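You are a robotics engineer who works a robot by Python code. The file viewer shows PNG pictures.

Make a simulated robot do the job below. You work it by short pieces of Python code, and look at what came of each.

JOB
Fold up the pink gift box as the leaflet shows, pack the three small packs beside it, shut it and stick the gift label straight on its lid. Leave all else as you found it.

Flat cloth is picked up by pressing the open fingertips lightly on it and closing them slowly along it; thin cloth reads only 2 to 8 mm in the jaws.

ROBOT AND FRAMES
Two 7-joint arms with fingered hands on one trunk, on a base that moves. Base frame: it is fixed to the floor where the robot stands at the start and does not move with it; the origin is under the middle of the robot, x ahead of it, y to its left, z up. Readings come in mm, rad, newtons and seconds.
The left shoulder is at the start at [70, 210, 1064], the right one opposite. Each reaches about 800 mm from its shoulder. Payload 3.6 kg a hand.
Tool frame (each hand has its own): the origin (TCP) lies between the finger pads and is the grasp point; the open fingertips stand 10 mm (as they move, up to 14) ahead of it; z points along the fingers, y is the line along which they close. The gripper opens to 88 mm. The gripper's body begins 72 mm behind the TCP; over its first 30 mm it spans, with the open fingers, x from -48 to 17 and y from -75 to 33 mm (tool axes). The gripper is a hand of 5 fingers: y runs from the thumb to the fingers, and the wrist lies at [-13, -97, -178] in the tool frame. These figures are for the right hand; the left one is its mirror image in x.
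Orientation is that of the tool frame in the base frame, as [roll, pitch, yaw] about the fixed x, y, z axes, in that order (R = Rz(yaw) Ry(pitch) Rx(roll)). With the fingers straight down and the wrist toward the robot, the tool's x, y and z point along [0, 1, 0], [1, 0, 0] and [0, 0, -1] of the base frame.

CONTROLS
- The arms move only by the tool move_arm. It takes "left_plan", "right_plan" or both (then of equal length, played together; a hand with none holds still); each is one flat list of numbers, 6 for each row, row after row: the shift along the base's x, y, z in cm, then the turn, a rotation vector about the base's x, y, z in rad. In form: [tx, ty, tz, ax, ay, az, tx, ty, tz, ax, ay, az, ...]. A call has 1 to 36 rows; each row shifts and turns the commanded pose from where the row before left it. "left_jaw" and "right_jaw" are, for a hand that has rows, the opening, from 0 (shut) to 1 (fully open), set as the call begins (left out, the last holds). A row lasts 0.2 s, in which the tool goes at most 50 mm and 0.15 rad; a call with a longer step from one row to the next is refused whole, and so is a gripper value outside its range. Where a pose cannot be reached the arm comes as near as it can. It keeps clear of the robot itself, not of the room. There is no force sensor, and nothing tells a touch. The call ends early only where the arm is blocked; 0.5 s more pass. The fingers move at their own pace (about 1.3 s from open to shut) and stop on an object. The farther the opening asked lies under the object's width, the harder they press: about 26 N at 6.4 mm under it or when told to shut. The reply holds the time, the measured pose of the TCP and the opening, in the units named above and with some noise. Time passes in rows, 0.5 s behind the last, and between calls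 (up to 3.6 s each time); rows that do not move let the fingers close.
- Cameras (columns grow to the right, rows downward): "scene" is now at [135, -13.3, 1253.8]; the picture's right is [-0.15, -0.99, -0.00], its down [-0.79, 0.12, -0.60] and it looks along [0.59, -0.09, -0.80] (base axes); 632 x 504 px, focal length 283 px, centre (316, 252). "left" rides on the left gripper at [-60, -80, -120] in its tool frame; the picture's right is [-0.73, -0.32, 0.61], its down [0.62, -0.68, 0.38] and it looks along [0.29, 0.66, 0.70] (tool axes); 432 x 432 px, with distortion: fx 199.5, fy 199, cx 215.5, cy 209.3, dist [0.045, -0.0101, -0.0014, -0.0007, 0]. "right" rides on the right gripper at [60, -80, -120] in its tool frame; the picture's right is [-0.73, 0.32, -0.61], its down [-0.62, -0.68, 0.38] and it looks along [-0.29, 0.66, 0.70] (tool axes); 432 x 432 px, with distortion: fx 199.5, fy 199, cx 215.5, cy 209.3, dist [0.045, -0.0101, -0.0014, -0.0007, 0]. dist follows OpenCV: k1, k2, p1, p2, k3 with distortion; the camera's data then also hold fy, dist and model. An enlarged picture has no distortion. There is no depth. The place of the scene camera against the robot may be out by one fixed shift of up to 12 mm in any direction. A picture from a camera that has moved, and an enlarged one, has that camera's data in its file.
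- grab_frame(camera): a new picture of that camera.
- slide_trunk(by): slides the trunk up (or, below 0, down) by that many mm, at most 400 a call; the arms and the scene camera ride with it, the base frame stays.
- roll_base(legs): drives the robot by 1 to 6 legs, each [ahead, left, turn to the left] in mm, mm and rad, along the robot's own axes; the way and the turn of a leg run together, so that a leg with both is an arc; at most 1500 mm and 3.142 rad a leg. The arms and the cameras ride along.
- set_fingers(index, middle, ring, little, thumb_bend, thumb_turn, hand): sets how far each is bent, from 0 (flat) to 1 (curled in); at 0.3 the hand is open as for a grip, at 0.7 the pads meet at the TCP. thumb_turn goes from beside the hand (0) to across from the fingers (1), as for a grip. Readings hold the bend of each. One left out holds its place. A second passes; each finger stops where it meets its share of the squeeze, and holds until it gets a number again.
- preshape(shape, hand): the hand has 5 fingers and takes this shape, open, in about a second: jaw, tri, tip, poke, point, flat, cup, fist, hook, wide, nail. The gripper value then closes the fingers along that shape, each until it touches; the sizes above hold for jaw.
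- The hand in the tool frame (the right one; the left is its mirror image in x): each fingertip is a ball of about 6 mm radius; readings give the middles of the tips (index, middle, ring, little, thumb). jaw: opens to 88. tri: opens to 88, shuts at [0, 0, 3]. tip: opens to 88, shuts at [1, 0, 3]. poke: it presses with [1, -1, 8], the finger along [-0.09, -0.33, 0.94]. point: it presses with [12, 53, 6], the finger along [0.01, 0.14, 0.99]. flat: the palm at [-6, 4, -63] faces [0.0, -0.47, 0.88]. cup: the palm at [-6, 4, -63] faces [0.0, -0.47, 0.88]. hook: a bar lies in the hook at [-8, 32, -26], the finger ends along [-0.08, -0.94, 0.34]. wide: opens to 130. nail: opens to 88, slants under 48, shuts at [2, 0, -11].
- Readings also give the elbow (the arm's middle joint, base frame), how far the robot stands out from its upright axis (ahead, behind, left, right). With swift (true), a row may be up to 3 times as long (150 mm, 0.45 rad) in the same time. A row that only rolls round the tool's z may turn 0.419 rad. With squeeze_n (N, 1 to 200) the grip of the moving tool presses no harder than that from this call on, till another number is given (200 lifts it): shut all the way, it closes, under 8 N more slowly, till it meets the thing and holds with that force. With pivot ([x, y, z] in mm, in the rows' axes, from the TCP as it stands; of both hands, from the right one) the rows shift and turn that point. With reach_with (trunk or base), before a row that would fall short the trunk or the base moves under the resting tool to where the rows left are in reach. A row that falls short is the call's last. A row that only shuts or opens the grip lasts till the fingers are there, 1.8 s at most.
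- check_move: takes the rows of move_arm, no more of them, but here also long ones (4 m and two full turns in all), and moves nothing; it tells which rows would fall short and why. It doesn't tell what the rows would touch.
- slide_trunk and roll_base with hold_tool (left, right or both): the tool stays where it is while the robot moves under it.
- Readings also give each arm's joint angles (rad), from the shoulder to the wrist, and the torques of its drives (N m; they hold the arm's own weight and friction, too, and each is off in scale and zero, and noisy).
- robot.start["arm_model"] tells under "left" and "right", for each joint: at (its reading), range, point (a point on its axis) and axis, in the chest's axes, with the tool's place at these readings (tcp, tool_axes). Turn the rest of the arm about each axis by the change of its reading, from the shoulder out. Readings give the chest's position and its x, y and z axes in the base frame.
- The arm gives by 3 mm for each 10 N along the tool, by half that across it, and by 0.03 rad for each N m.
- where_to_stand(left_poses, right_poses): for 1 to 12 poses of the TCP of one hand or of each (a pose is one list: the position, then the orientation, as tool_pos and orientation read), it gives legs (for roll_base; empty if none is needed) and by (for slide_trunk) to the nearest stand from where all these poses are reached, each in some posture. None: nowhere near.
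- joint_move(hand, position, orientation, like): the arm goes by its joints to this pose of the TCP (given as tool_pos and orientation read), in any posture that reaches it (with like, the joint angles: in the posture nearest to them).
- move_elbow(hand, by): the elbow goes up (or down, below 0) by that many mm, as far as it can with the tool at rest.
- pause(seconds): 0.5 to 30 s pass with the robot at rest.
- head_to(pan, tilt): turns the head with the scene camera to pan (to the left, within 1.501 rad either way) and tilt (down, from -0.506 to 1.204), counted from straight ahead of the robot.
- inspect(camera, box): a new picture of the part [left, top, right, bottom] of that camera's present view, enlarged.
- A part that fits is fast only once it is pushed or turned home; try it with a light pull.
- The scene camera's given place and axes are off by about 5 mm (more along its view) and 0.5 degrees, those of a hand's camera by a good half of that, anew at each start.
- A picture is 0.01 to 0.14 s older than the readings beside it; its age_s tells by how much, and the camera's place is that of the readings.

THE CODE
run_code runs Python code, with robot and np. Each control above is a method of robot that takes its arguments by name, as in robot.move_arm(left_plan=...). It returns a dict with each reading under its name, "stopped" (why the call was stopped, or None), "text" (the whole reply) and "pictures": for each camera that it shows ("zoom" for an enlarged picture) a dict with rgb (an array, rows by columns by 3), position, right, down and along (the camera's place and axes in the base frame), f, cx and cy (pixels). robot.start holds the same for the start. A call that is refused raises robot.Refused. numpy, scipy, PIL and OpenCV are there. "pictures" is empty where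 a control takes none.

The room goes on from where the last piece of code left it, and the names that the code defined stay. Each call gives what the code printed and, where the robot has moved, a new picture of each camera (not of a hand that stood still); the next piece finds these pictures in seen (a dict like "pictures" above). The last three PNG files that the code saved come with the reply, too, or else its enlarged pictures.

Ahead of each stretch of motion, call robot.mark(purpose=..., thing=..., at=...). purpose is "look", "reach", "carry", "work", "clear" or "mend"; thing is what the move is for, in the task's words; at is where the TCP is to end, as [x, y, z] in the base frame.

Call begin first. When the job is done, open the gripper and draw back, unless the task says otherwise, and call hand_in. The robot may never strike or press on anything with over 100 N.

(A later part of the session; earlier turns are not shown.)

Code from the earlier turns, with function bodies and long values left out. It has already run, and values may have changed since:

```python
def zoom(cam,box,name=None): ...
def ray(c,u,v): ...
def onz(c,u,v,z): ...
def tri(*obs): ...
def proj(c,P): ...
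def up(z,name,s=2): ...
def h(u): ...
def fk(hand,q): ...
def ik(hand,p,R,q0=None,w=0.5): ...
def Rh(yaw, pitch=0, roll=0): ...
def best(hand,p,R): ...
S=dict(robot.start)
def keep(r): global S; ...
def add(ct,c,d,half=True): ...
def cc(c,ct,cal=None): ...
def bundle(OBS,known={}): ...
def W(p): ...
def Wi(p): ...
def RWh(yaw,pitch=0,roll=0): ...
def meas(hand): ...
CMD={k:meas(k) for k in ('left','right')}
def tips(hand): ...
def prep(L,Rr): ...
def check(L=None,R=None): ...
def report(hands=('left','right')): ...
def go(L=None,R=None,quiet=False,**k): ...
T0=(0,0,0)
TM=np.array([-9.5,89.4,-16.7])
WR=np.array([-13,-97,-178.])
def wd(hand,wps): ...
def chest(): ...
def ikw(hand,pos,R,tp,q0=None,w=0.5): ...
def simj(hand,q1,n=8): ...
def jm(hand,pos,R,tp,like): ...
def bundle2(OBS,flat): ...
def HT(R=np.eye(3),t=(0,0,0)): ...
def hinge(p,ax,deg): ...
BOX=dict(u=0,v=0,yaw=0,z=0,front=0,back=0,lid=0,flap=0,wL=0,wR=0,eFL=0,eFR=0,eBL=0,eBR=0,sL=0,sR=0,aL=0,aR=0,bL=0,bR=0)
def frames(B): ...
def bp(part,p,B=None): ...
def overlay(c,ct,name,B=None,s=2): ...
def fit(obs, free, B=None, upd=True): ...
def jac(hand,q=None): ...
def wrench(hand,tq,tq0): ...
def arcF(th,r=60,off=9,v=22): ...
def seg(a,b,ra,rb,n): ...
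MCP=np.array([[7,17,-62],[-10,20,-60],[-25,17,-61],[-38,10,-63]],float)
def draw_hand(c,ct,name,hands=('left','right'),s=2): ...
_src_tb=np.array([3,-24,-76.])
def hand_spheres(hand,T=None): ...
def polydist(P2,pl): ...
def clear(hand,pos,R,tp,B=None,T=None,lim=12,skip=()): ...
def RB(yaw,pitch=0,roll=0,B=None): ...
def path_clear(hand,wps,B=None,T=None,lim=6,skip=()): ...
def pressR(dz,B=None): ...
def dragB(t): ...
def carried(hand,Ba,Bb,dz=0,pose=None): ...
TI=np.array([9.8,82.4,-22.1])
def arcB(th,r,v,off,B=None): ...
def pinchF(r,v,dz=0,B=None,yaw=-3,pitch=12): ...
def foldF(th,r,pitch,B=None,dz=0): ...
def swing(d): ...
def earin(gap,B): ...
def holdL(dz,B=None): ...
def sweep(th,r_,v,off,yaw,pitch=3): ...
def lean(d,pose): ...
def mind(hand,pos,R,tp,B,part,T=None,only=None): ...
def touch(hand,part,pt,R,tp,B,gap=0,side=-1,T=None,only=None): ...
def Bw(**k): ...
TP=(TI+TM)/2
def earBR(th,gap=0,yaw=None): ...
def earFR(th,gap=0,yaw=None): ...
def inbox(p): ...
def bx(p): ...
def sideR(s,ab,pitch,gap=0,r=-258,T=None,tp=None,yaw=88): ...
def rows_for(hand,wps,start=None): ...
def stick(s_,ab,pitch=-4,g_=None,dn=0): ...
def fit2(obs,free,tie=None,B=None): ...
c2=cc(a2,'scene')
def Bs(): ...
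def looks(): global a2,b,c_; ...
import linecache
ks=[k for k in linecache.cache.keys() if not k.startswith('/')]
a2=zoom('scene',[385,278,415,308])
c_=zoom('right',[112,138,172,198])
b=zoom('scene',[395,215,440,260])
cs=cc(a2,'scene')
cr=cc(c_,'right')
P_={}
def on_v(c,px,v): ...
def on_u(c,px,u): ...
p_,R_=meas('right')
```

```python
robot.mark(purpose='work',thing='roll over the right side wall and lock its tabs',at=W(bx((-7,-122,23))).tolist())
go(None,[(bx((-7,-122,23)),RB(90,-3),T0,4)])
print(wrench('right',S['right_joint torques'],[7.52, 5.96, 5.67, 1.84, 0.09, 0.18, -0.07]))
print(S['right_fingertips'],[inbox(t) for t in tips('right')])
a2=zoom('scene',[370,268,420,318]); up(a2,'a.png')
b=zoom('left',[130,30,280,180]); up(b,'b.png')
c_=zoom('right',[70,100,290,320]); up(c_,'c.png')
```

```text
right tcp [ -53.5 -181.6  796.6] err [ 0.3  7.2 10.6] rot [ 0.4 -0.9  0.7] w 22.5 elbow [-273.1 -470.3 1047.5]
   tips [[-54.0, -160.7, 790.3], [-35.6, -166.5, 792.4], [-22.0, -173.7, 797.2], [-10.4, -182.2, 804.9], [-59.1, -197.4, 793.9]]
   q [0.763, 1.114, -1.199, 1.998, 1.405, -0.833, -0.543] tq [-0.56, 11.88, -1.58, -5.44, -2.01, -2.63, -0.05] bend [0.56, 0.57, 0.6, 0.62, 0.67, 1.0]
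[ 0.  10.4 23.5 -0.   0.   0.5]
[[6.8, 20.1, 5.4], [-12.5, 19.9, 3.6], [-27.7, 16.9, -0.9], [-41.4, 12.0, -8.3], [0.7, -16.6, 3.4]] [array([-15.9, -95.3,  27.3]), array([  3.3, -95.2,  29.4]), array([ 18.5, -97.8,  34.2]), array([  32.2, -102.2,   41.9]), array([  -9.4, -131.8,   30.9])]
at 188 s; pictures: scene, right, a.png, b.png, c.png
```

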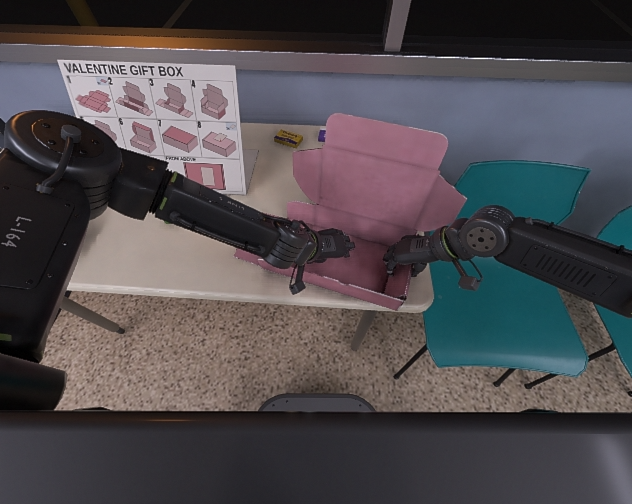

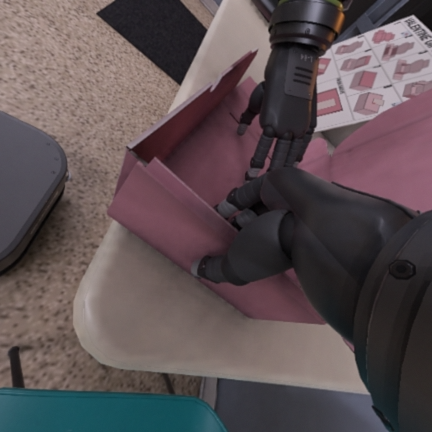

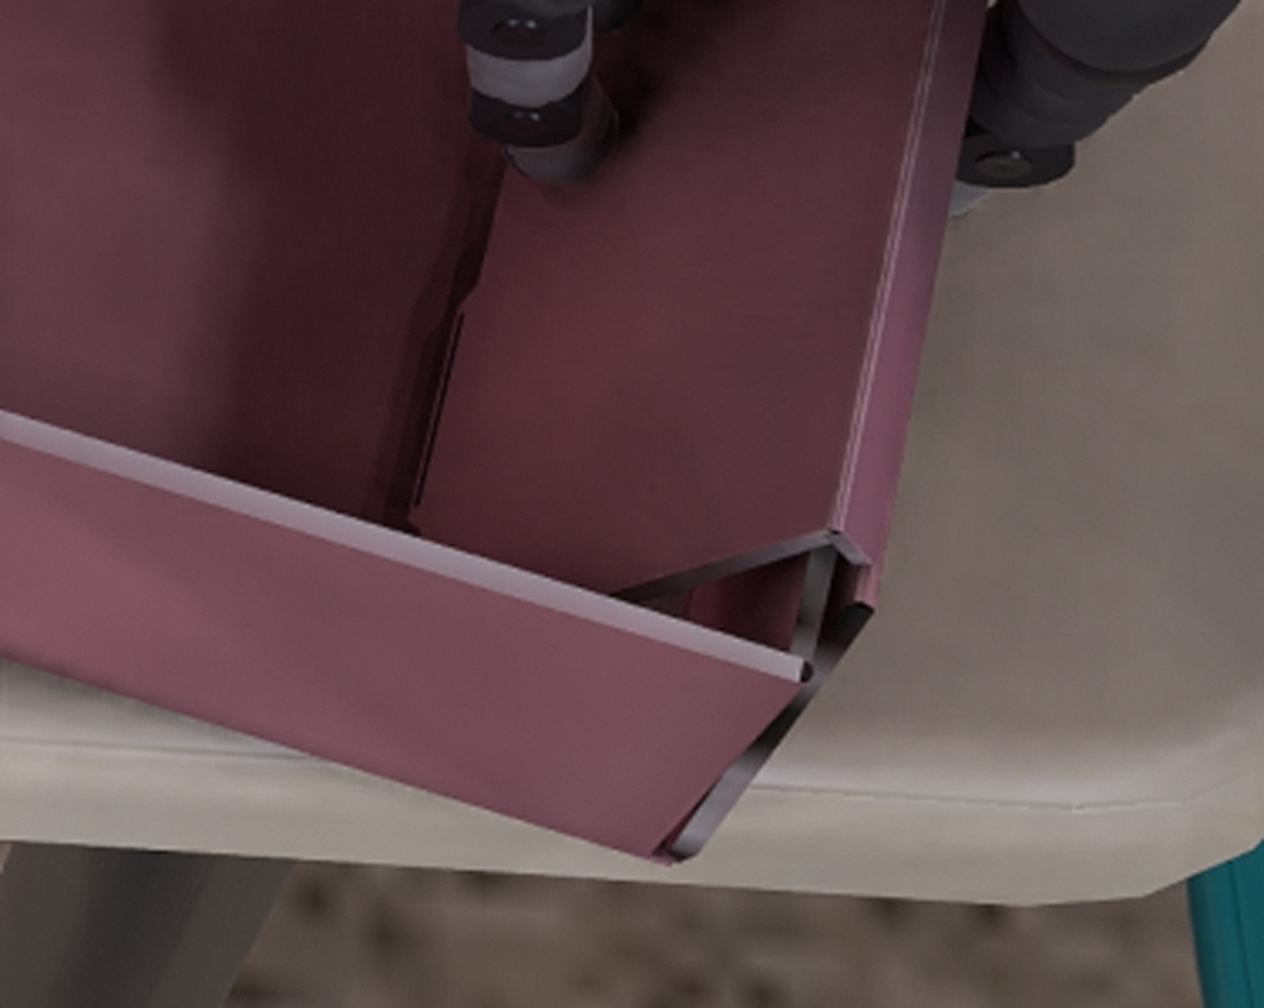

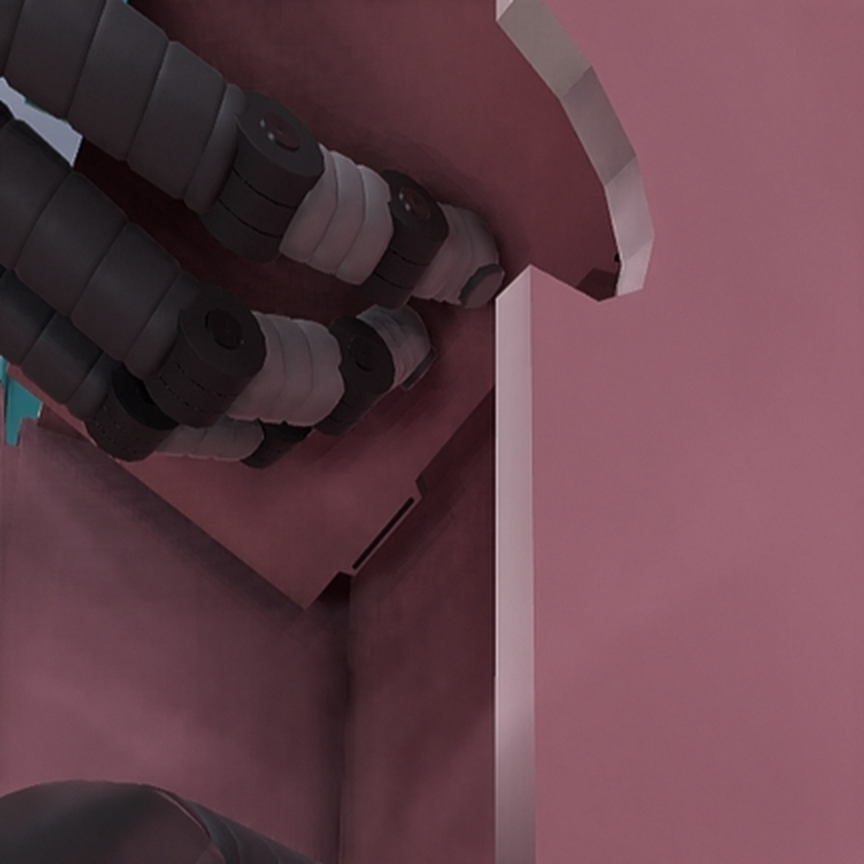

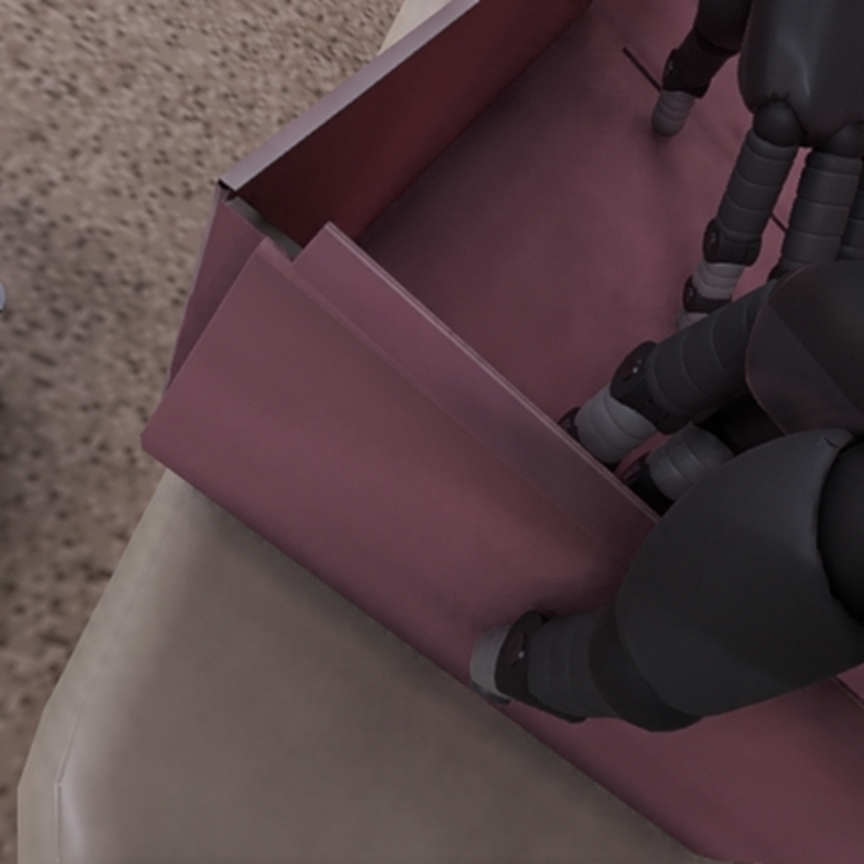

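```python
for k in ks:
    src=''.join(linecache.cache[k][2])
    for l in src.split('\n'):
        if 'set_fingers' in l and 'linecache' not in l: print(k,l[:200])
MX=np.array([-1,1,1])
TPL=TP*MX
# paddle tips (right-hand frame) as read earlier
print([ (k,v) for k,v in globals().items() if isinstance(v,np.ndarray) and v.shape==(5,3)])
s_=robot.grab_frame(camera='scene')['pictures']['scene']
a=zoom('scene',[215,175,345,285]); overlay(a,'scene','a.png',Bs())
```

```text
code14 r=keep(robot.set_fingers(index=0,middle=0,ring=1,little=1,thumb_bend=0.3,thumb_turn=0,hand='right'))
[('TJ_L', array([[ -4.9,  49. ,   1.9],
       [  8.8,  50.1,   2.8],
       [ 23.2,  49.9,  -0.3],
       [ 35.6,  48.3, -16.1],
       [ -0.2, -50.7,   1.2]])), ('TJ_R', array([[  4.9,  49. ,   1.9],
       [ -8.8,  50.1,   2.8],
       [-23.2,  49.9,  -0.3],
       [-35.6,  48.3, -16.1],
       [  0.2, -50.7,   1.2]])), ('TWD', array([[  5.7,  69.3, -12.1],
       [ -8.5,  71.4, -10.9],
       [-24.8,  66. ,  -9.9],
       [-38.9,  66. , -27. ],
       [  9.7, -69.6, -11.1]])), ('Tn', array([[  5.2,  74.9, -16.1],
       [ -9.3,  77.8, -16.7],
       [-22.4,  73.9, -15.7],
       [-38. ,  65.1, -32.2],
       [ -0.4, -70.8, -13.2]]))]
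at 191 s; pictures: a.png
```

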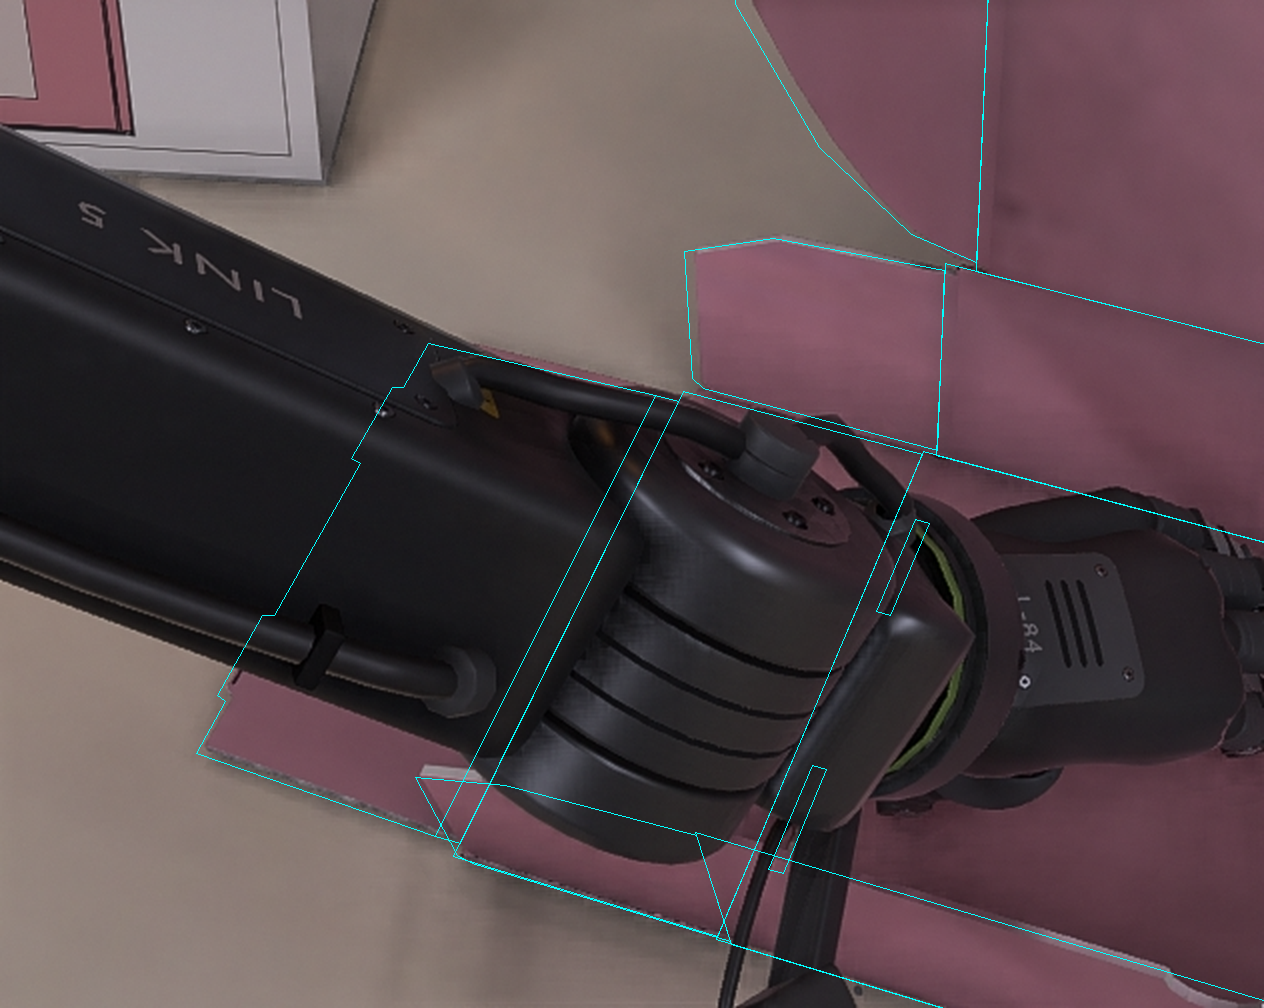

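```python
r_=robot.grab_frame(camera='right')['pictures']['right']; up(r_,'c.png')
s_=robot.grab_frame(camera='scene')['pictures']['scene']; up(s_,'s.png')
```

```text
at 193 s; pictures: c.png, s.png
```

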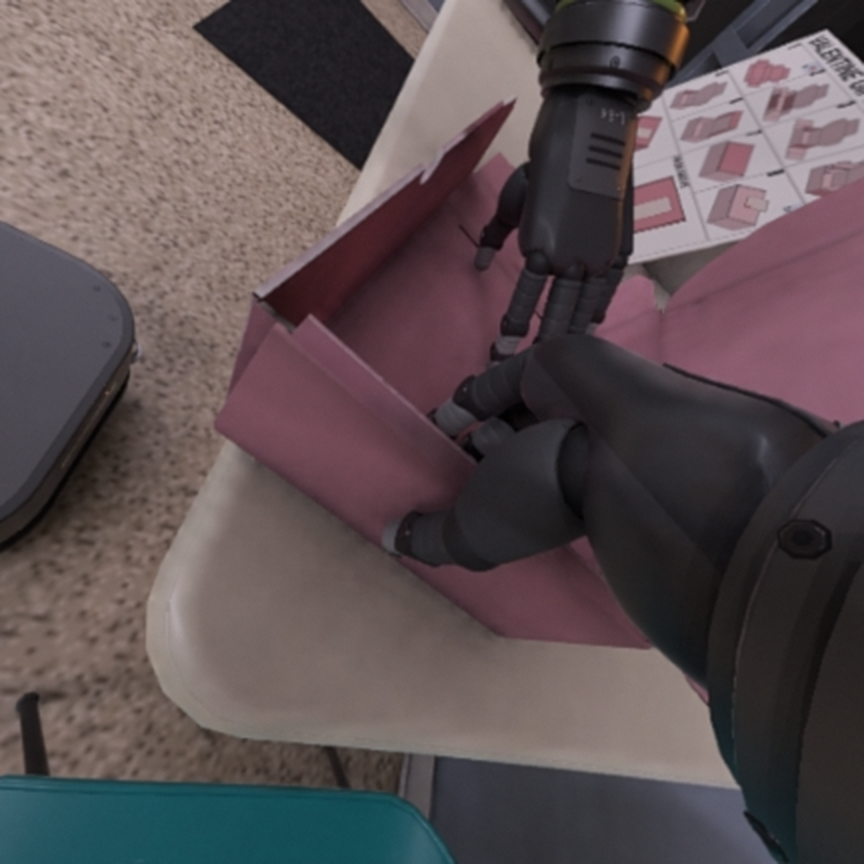

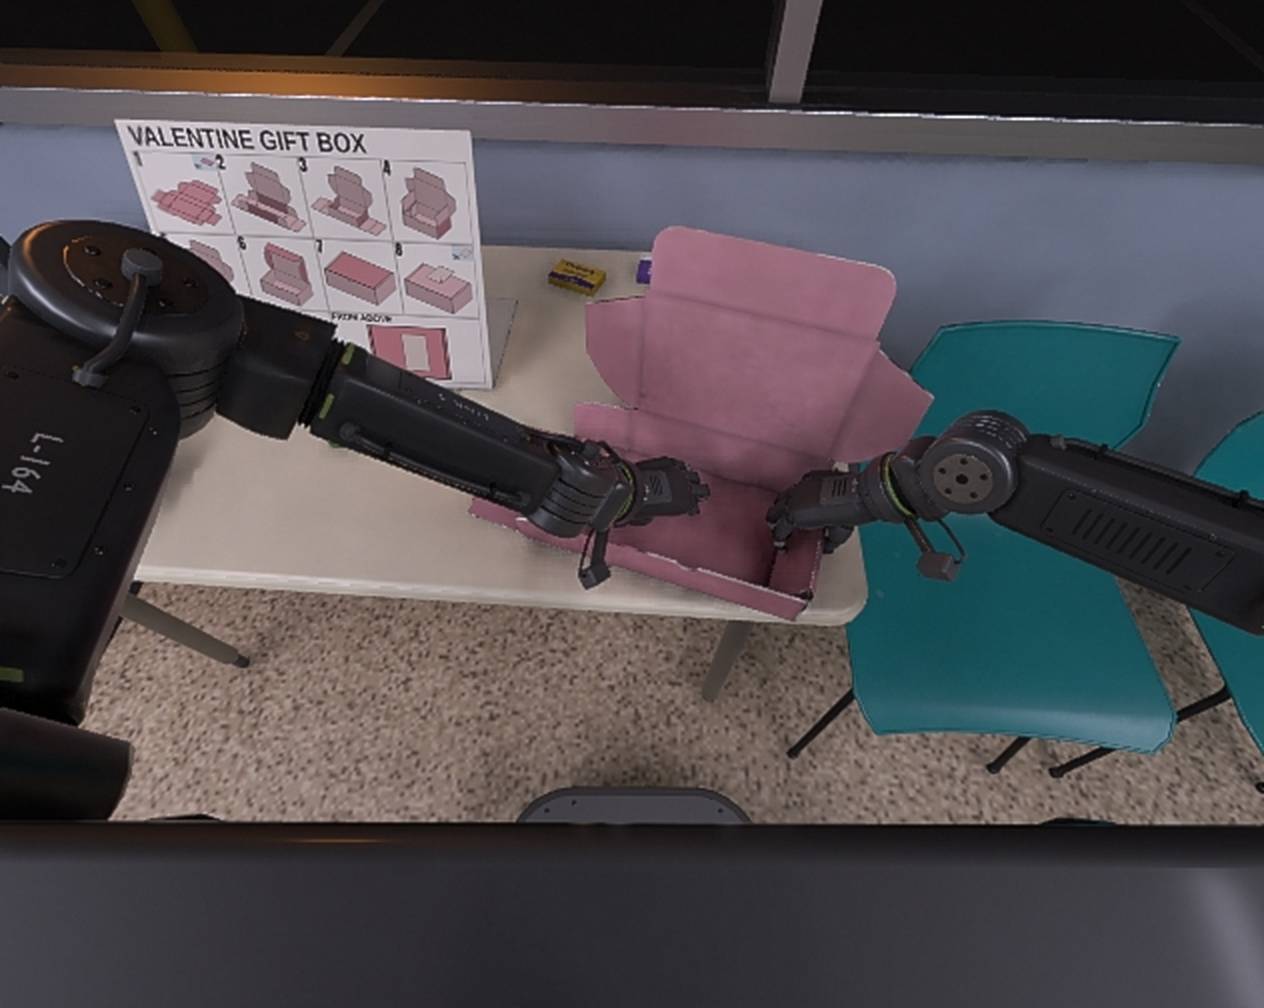

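```python
cs=cc(s_,'scene'); cr=cc(r_,'right')
LP=[]
for s1,r1 in [((114,120),(827,30)),((440,274),(755,205)),((413,352),(652,206))]:
    x,e=tri((cs,h(s1[0]),h(s1[1])),(cr,h(r1[0]),h(r1[1]))); print(Wi(x),e); LP.append(Wi(x))
print('bottom right',Wi(onz(cs,h(493),h(388),762)))
TPAD_L=np.array([TI*MX,TM*MX,[20,-2,-42],[32,-2,-50],[-91,-30,-55]])
def leaf_u(z): return 200+(z-760)*0.30
def earL(part,th,yaw,pitch,roll=0,gap=0,r=178,zz=33,B=None):
    sg=1 if part=='eBL' else -1
    B=dict(B or BOX); B[part]=th
    return touch('left',part,(sg*(81+zz),r),RB(yaw,pitch,roll),TPL,B,gap,T=TPAD_L)
for yaw,pitch in [(-85,-10),(-70,-10),(-60,-10),(-60,-20),(-50,-15),(-40,-15)]:
    for th in (0,60,100,141):
        w=earL('eBL',th,yaw,pitch); p=W(w[0])-w[1]@TPL; wr=Wi(p+w[1]@(WR*MX))
        q,e,mg,el=ikw('left',*w)
        print(yaw,pitch,th,inbox(w[0]).round(),clear('left',*w,Bw(eBL=th),T=TPAD_L,lim=8),'wrist',wr.round(),round(leaf_u(wr[2])-wr[0]),'ik',np.round(e,1),np.round(mg,2))
```

```text
[ 380.3  604.  1026.4] [0.5, 0.5]
[283.6 248.1 892.3] [0.7, 0.7]
[233.6 298.3 810.3] [1.1, 1.1]
bottom right [213.  198.5 762. ]
-85 -10 0 [106. 178.  30.] {'eBL:f0': -0.3} wrist [195. 207. 981.] 72 ik 10.4 0.1
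-85 -10 60 [ 42. 160.  38.] {'eBL:f1': 6.5, 'eBL:f0': -0.1} wrist [127. 209. 989.] 141 ik 0.0 0.34
-85 -10 100 [ 27. 123.  40.] {'eBL:f1': -0.2, 'eBL:f0': 7.6} wrist [102. 179. 991.] 168 ik 0.0 0.46
-85 -10 141 [35. 87. 39.] {'eBL:f1': -0.1} wrist [ 99. 142. 990.] 170 ik 0.0 0.44
-70 -10 0 [111. 178.  30.] {'eBL:f0': -0.2} wrist [160. 212. 981.] 106 ik 0.0 0.31
-70 -10 60 [ 42. 161.  38.] {'eBL:f0': -0.4} wrist [ 89. 218. 989.] 179 ik 0.0 0.57
-70 -10 100 [ 27. 120.  40.] {'eBL:f1': -0.1, 'eBL:f0': 2.5} wrist [ 62. 184. 991.] 207 ik 0.0 0.49
-70 -10 141 [36. 86. 39.] {'eBL:f1': -0.1} wrist [ 60. 149. 990.] 209 ik 0.0 0.52
-60 -10 0 [116. 178.  29.] {'eBL:f0': -0.1} wrist [138. 210. 980.] 128 ik 0.0 0.5
-60 -10 60 [ 43. 163.  38.] {'eBL:f0': -0.3} wrist [ 64. 218. 989.] 205 ik 0.0 0.54
-60 -10 100 [ 27. 119.  40.] {'eBL:f1': 0.6, 'eBL:f0': -0.2} wrist [ 35. 182. 991.] 234 ik 0.0 0.48
-60 -10 141 [37. 85. 39.] {'eBL:f1': -0.3} wrist [ 34. 146. 989.] 234 ik 0.0 0.53
-60 -20 0 [112. 178.  29.] {'eBL:f0': -0.0} wrist [ 141.  177. 1004.] 132 ik 0.0 0.39
-60 -20 60 [ 43. 163.  38.] {'eBL:f0': -0.2} wrist [  71.  184. 1012.] 204 ik 0.0 0.49
-60 -20 100 [ 27. 120.  40.] {'eBL:f1': 1.7, 'eBL:f0': -0.3} wrist [  42.  148. 1014.] 234 ik 0.0 0.52
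-60 -20 141 [38. 85. 38.] {'eBL:f1': -0.3} wrist [  42.  112. 1013.] 234 ik 0.0 0.55
-50 -15 0 [118. 178.  29.] {'eBL:f0': -0.2} wrist [120. 188. 992.] 150 ik 0.0 0.58
-50 -15 60 [ 44. 164.  38.] {'eBL:f0': -0.1} wrist [  45.  198. 1001.] 227 ik 0.0 0.54
-50 -15 100 [ 27. 121.  40.] {'eBL:f1': 4.6, 'eBL:f0': -0.2} wrist [  16.  163. 1003.] 257 ik 0.0 0.58
-50 -15 141 [39. 84. 38.] {'eBL:f1': -0.1} wrist [  15.  124. 1002.] 257 ik 0.0 0.52
-40 -15 0 [121. 178.  28.] {'eBL:f0': -0.1} wrist [100. 179. 992.] 169 ik 0.0 0.52
-40 -15 60 [ 44. 165.  38.] {'eBL:f0': -0.0} wrist [  24.  190. 1001.] 249 ik 0.0 0.57
-40 -15 100 [ 27. 123.  40.] {'eBL:f1': 7.8, 'eBL:f0': -0.4} wrist [  -6.  156. 1003.] 279 ik 0.0 0.46
-40 -15 141 [40. 83. 38.] {'eBL:f1': -0.4, 'eBL:f0': 5.8} wrist [  -6.  113. 1002.] 278 ik 0.0 0.49
at 193 s; pictures: none, as the robot has not moved
```

```python
pl,Rl=CMD['left']
Lw=[(Wi(pl)+[0,4,32],Rl,T0,2),(bx((5,170,50)),RB(-64,-4,10),T0,3),(bx((85,228,42)),RB(-70,-10),TPL,4)]
path_clear('left',Lw,lim=10); print(wd('left',Lw))
Rw=[(bx((-7,-118,26)),RB(90,-3),T0,2)]
print(robot.check_move(**prep(Lw,Rw)[0])['text'][:100])
robot.mark(purpose='reach',thing='back left ear of the gift box',at=(W(Lw[-1][0])-Lw[-1][1]@TPL).tolist())
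go(Lw,Rw)
r=keep(robot.set_fingers(index=0,middle=0,ring=1,little=1,thumb_bend=0.3,thumb_turn=0,hand='left'))
print(S['left_fingertips']); print(wrench('right',S['right_joint torques'],[7.52, 5.96, 5.67, 1.84, 0.09, 0.18, -0.07]))
a=zoom('scene',[215,100,485,320]); overlay(a,'scene','a.png',Bs())
```

```text
left 1 {'base:f0': 7.8}
[412. 404. 413. 427. 445. 474. 505. 538. 573.]
every row is in reach
left fingertips at the last pose, as now bent (base frame): [[691.0, -256.0, 7
left tcp [139.4 203.1 801.5] err [-0.3 -0.   0.7] rot [ 0.1 -0.2  0.3] w 83.2 elbow [-123.9  334.3 1070.9]
   tips [[136.9, 154.3, 790.4], [150.8, 155.1, 789.7], [164.6, 155.0, 791.6], [177.7, 155.0, 809.5], [137.4, 253.1, 809.6]]
   q [1.286, 0.513, -1.566, 0.857, 1.943, -1.157, -1.339] tq [15.13, 1.7, 2.95, 0.17, 0.38, -0.03, -0.04] bend [0.3, 0.3, 0.3, 0.31, 0.34, 0.97]
right tcp [ -53.5 -181.2  796.7] err [-1.   3.8  7.7] rot [ 0.3 -0.5  0.3] w 22.5 elbow [-270.2 -471.5 1040.8]
   tips [[-54.2, -161.4, 792.4], [-35.6, -166.3, 792.3], [-22.0, -173.6, 797.0], [-11.1, -182.4, 803.8], [-57.6, -197.8, 793.7]]
   q [0.768, 1.115, -1.196, 2.009, 1.396, -0.843, -0.52] tq [3.52, 7.21, 1.89, -3.07, -1.45, -0.51, -0.16] bend [0.57, 0.57, 0.6, 0.63, 0.68, 1.0]
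[[-8.2, 68.6, -8.5], [9.0, 87.7, -14.8], [20.4, -1.9, -7.9], [30.4, 0.5, -11.9], [-56.7, -48.2, -16.0]]
[-6.1  1.7 18.4 -0.1 -0.2  0.1]
at 201 s; pictures: scene, left, a.png
```

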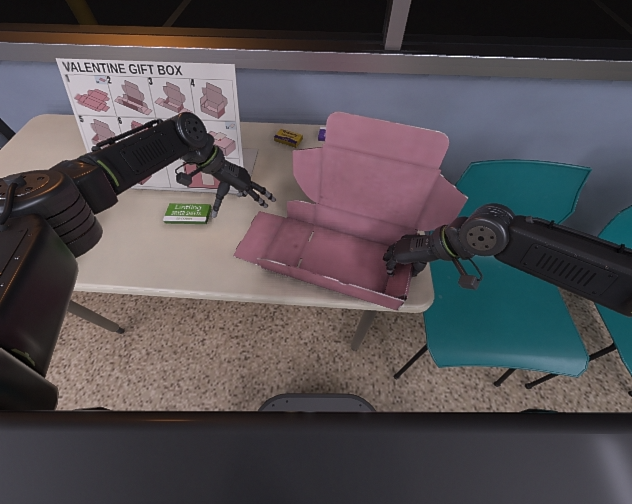

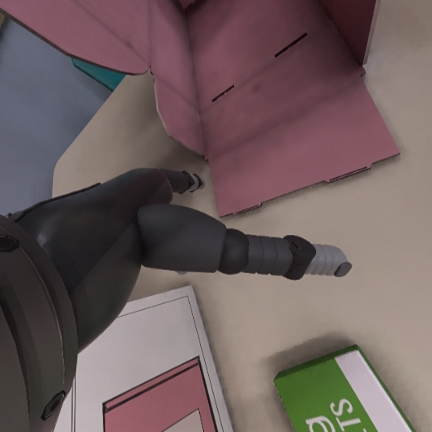

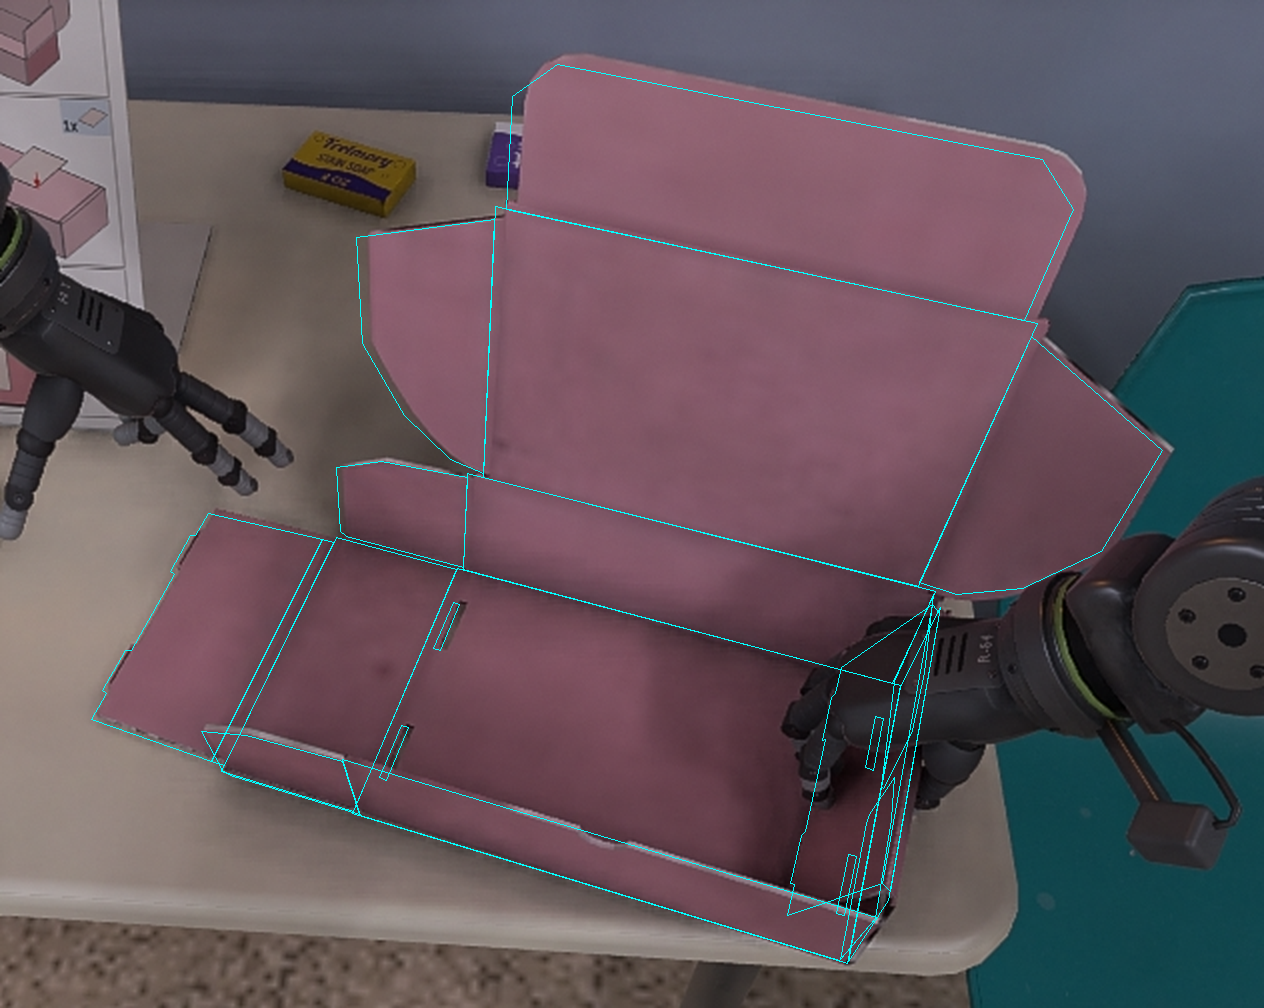

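```python
r=robot.grab_frame(camera='left'); print([k for k in r.keys()][:30]); l_=r['pictures']['left']
if 'left_fingertips' in r: keep(r)
print(S['left_fingertips'])
b=zoom('left',[130,0,420,290]); overlay(b,'left','b.png')
a2=zoom('scene',[225,195,335,285]); overlay(a2,'scene','a.png',Bs())
```

```text
['stopped', 'text', 'taken', 'pictures']
[[-8.2, 68.6, -8.5], [9.0, 87.7, -14.8], [20.4, -1.9, -7.9], [30.4, 0.5, -11.9], [-56.7, -48.2, -16.0]]
at 201 s; pictures: b.png, a.png
```

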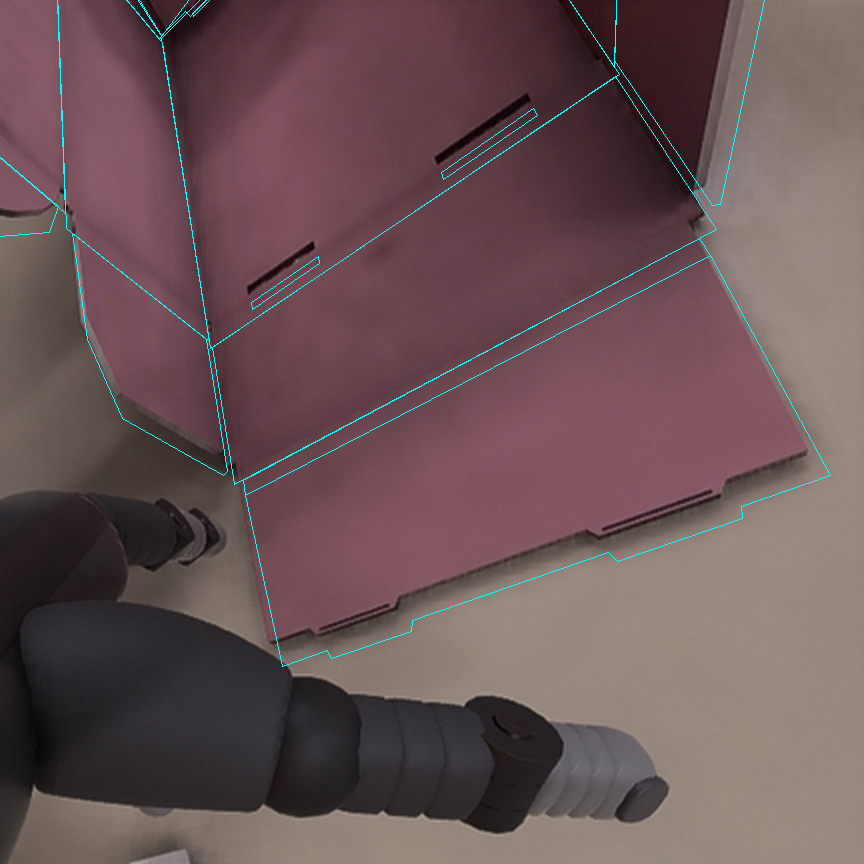

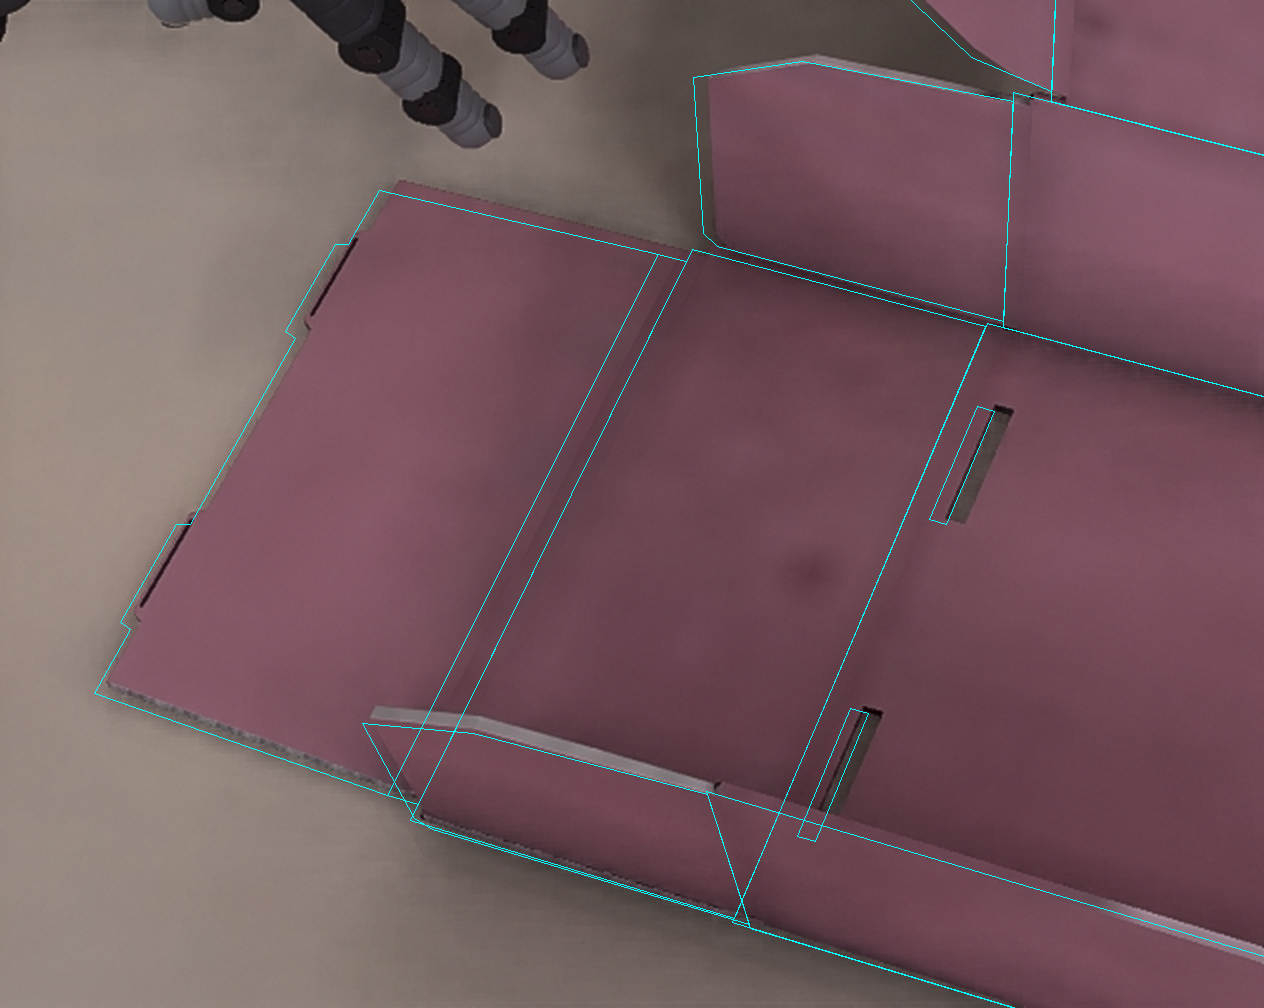

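```python
fit([(b,'left','bL',(-73,274),(807,453)),(b,'left','bL',(73,274),(272,641)),(b,'left','eBL',(134,194.5),(120,393)),(b,'left','eBL',(146.5,168.5),(85,315)),(b,'left','base',(-58,117),(528,97)),(b,'left','base',(58,117),(248,290)),
     (a2,'scene','bL',(-73,274),(108,681)),(a2,'scene','bL',(73,274),(402,180)),(a2,'scene','eBL',(134,194.5),(709,80)),(a2,'scene','eFL',(-134,194.5),(374,705)),(a2,'scene','base',(58,117),(1004,407)),(a,'scene','front',(-152,-120.5),(878,915)),(a,'scene','back',(153,-120.5),(941,595))],['u','v','yaw','back','front'])
def Bs(): return BOX
TPAD_L=np.array([TI*MX,TM*MX,[20.4,-1.9,-7.9],[30.4,0.5,-11.9],[-91,-30,-25]])
def earBL(th,gap=0): return earL('eBL',th,np.interp(th,[0,60,141],[-74,-74,-70]),-10,gap=gap,r=176)
Lw=[(bx((118,212,34)),RB(-74,-10),TPL,2),(*earBL(0,9),1)]+[(*earBL(t,-1),1) for t in (5,30,55,80,100,120,133,141)]+[(*earBL(115,2),1),(*earBL(88,8),1)]
path_clear('left',Lw,T=TPAD_L,skip=('eBL',),lim=10); print(wd('left',Lw))
for t in (0,30,55,80,100,120,141): print(t,inbox(earBL(t)[0]).round(),clear('left',*earBL(t),Bw(eBL=t),T=TPAD_L,lim=10))
print(clear('left',*Lw[0][:3],T=TPAD_L,lim=15),clear('left',*Lw[1][:3],T=TPAD_L,lim=15))
print(robot.check_move(**prep(Lw,None)[0])['text'][:600])
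```

```text
{'u': -12.5, 'v': -81.7, 'yaw': -18.8, 'back': 83.9, 'front': 88.0} res mm [-1.3  1.   0.   1.3 -0.3  2.2  0.1  2.  -0.2  1.9 -0.1  1.4 -0.1  2.5 -0.9  2.7  0.6  0.7  1.6  0.8 -0.4  2.   1.9  0.4  1.3  3.1]
   left 8 {'eFL:thumb': 7.8}
   left 9 {'eFL:thumb': 1.2}
   left 10 {'eFL:thumb': -3.1}
   left 11 {'eFL:thumb': -6.1}
   left 12 {'eFL:thumb': 4.7}
[589. 607. 598. 583. 553. 527. 503. 493. 488. 488. 490. 488. 500.]
0 [109. 176.  30.] {'eBL:f0': -0.3}
30 [ 72. 177.  34.] {'eBL:f0': -0.2}
55 [ 48. 164.  37.] {'eBL:f0': -0.1}
80 [ 32. 140.  38.] {'eBL:f1': 3.5, 'eBL:f0': -0.1}
100 [ 28. 121.  39.] {'eFL:thumb': 8.3, 'eBL:f1': -0.5, 'eBL:f0': 2.9}
120 [ 30. 104.  39.] {'eFL:thumb': 1.9, 'eBL:f1': -0.2, 'eBL:f0': 9.6}
141 [37. 88. 38.] {'eFL:thumb': -5.3, 'eBL:f1': -0.0}
{} {'eBL:f0': 8.0}
left hand would fall short: row 2 (row 2: the arm is stretched; short by 5.0 mm and 0.0 rad; another posture of the arm reaches the last pose; with reach_with the robot looks for a place from which the rows are in reach)
left fingertips at the last pose, as now bent (base frame): [[630.0, -371.0, 795.0], [650.0, -388.0, 798.0], [646.0, -297.0, 806.0], [656.0, -298.0, 811.0], [562.0, -268.0, 822.0]]
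at 201 s; pictures: scene
```

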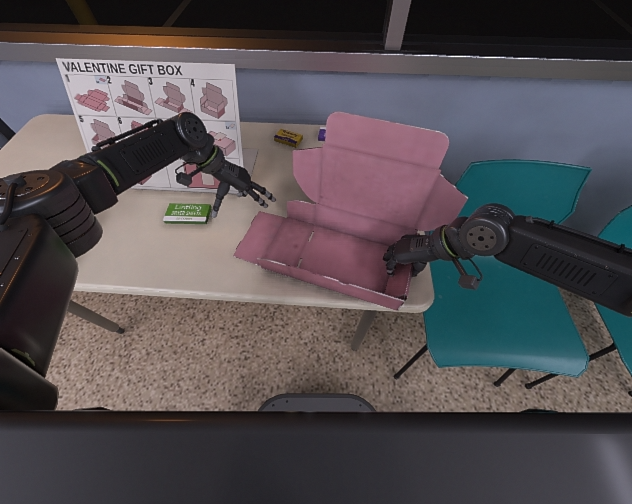

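```python
r=keep(robot.pause(seconds=0.5)); print(S['left_fingertips']); TPAD_L=np.array(S['left_fingertips'],float); TPL=(TPAD_L[0]+TPAD_L[1])/2
def earBL(th,gap=0): return earL('eBL',th,np.interp(th,[0,30,80,141],[-62,-64,-78,-86]),-10,gap=gap,r=176)
Lw=[(bx((118,208,34)),RB(-62,-10),TPL,2),(*earBL(0,8),1)]+[(*earBL(t,-1),1) for t in (5,30,55,80,100,120,133,141)]+[(*earBL(115,2),1),(*earBL(88,8),1)]
path_clear('left',Lw,T=TPAD_L,skip=('eBL',),lim=10); print(wd('left',Lw))
for t in (0,30,55,80,100,120,141): print(t,inbox(earBL(t)[0]).round(),clear('left',*earBL(t),Bw(eBL=t),T=TPAD_L,lim=10))
path_clear('left',Lw[:2],T=TPAD_L,lim=12)
print(robot.check_move(**prep(Lw,None)[0])['text'][:300])
```

```text
[[-9.6, 80.3, -18.8], [9.4, 88.5, -16.1], [20.1, -17.7, -24.9], [28.3, -14.0, -22.0], [-73.1, -41.8, -31.1]]
[573. 575. 570. 556. 528. 518. 514. 514. 518. 523. 528. 516. 516.]
0 [114. 176.  30.] {'eBL:f0': -0.1}
30 [ 72. 178.  34.] {'eBL:f0': -0.2}
55 [ 47. 164.  37.] {'eBL:f0': -0.3}
80 [ 32. 139.  38.] {'eBL:f1': -0.2, 'eBL:f0': -0.4}
100 [ 28. 123.  39.] {'eBL:f1': -0.2, 'eBL:f0': 7.6}
120 [ 29. 107.  39.] {'eBL:f1': -0.1}
141 [36. 89. 38.] {'eBL:f1': -0.5}
   left 3 {'eBL:f0': 6.9}
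every row is in reach
left fingertips at the last pose, as now bent (base frame): [[631.0, -384.0, 805.0], [651.0, -391.0, 800.0], [655.0, -287.0, 826.0], [663.0, -289.0, 824.0], [560.0, -270.0, 837.0]]
at 201 s; pictures: scene, left
```

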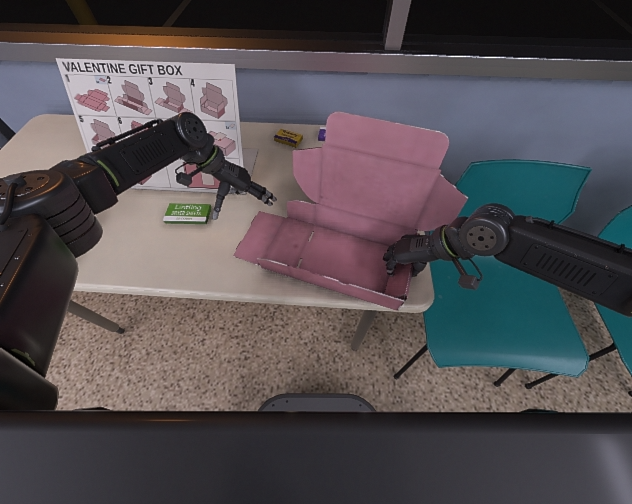

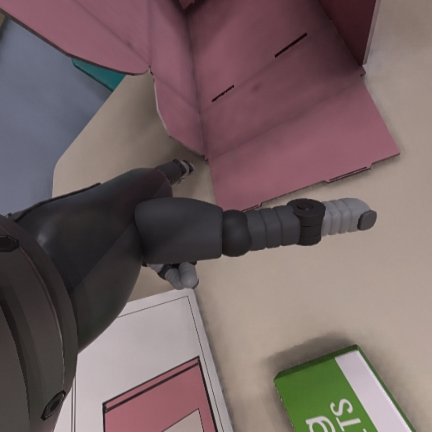

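```python
T2=TPAD_L.copy(); T2[4]=[-92,-20,-42]; path_clear('left',Lw,T=T2,skip=('eBL',),lim=8)
robot.mark(purpose='work',thing='fold in the back left ear of the gift box',at=(W(Lw[-1][0])-Lw[-1][1]@TPL).tolist())
go(Lw,None); print(S['left_fingertips']); TPAD_L=np.array(S['left_fingertips'],float); TPL=(TPAD_L[0]+TPAD_L[1])/2
BOX.update(eBL=88)
a=zoom('scene',[215,100,485,320]); overlay(a,'scene','a.png')
b=robot.grab_frame(camera='left')['pictures']['left']; overlay(b,'left','b.png')
```

```text
left tcp [ 73.  126.3 800.1] err [-0.1 -0.5  1. ] rot [ 0.1 -0.3 -0.1] w 125.6 elbow [-129.4  359.4 1076.3]
   tips [[51.2, 44.4, 806.6], [71.3, 34.6, 801.1], [93.8, 121.7, 854.0], [102.0, 120.1, 856.8], [-16.2, 151.2, 870.9]]
   q [1.311, 0.579, -1.665, 1.299, 1.859, -1.044, -1.138] tq [14.61, 2.51, 3.76, 0.99, 0.36, 0.05, 0.03] bend [0.0, 0.0, 1.0, 1.0, 0.3, 0.05]
[[-10.2, 81.7, -21.2], [11.1, 89.5, -16.9], [21.5, -7.8, -53.3], [29.9, -7.8, -56.1], [-91.5, -24.6, -68.0]]
at 204 s; pictures: scene, left, a.png, b.png
```

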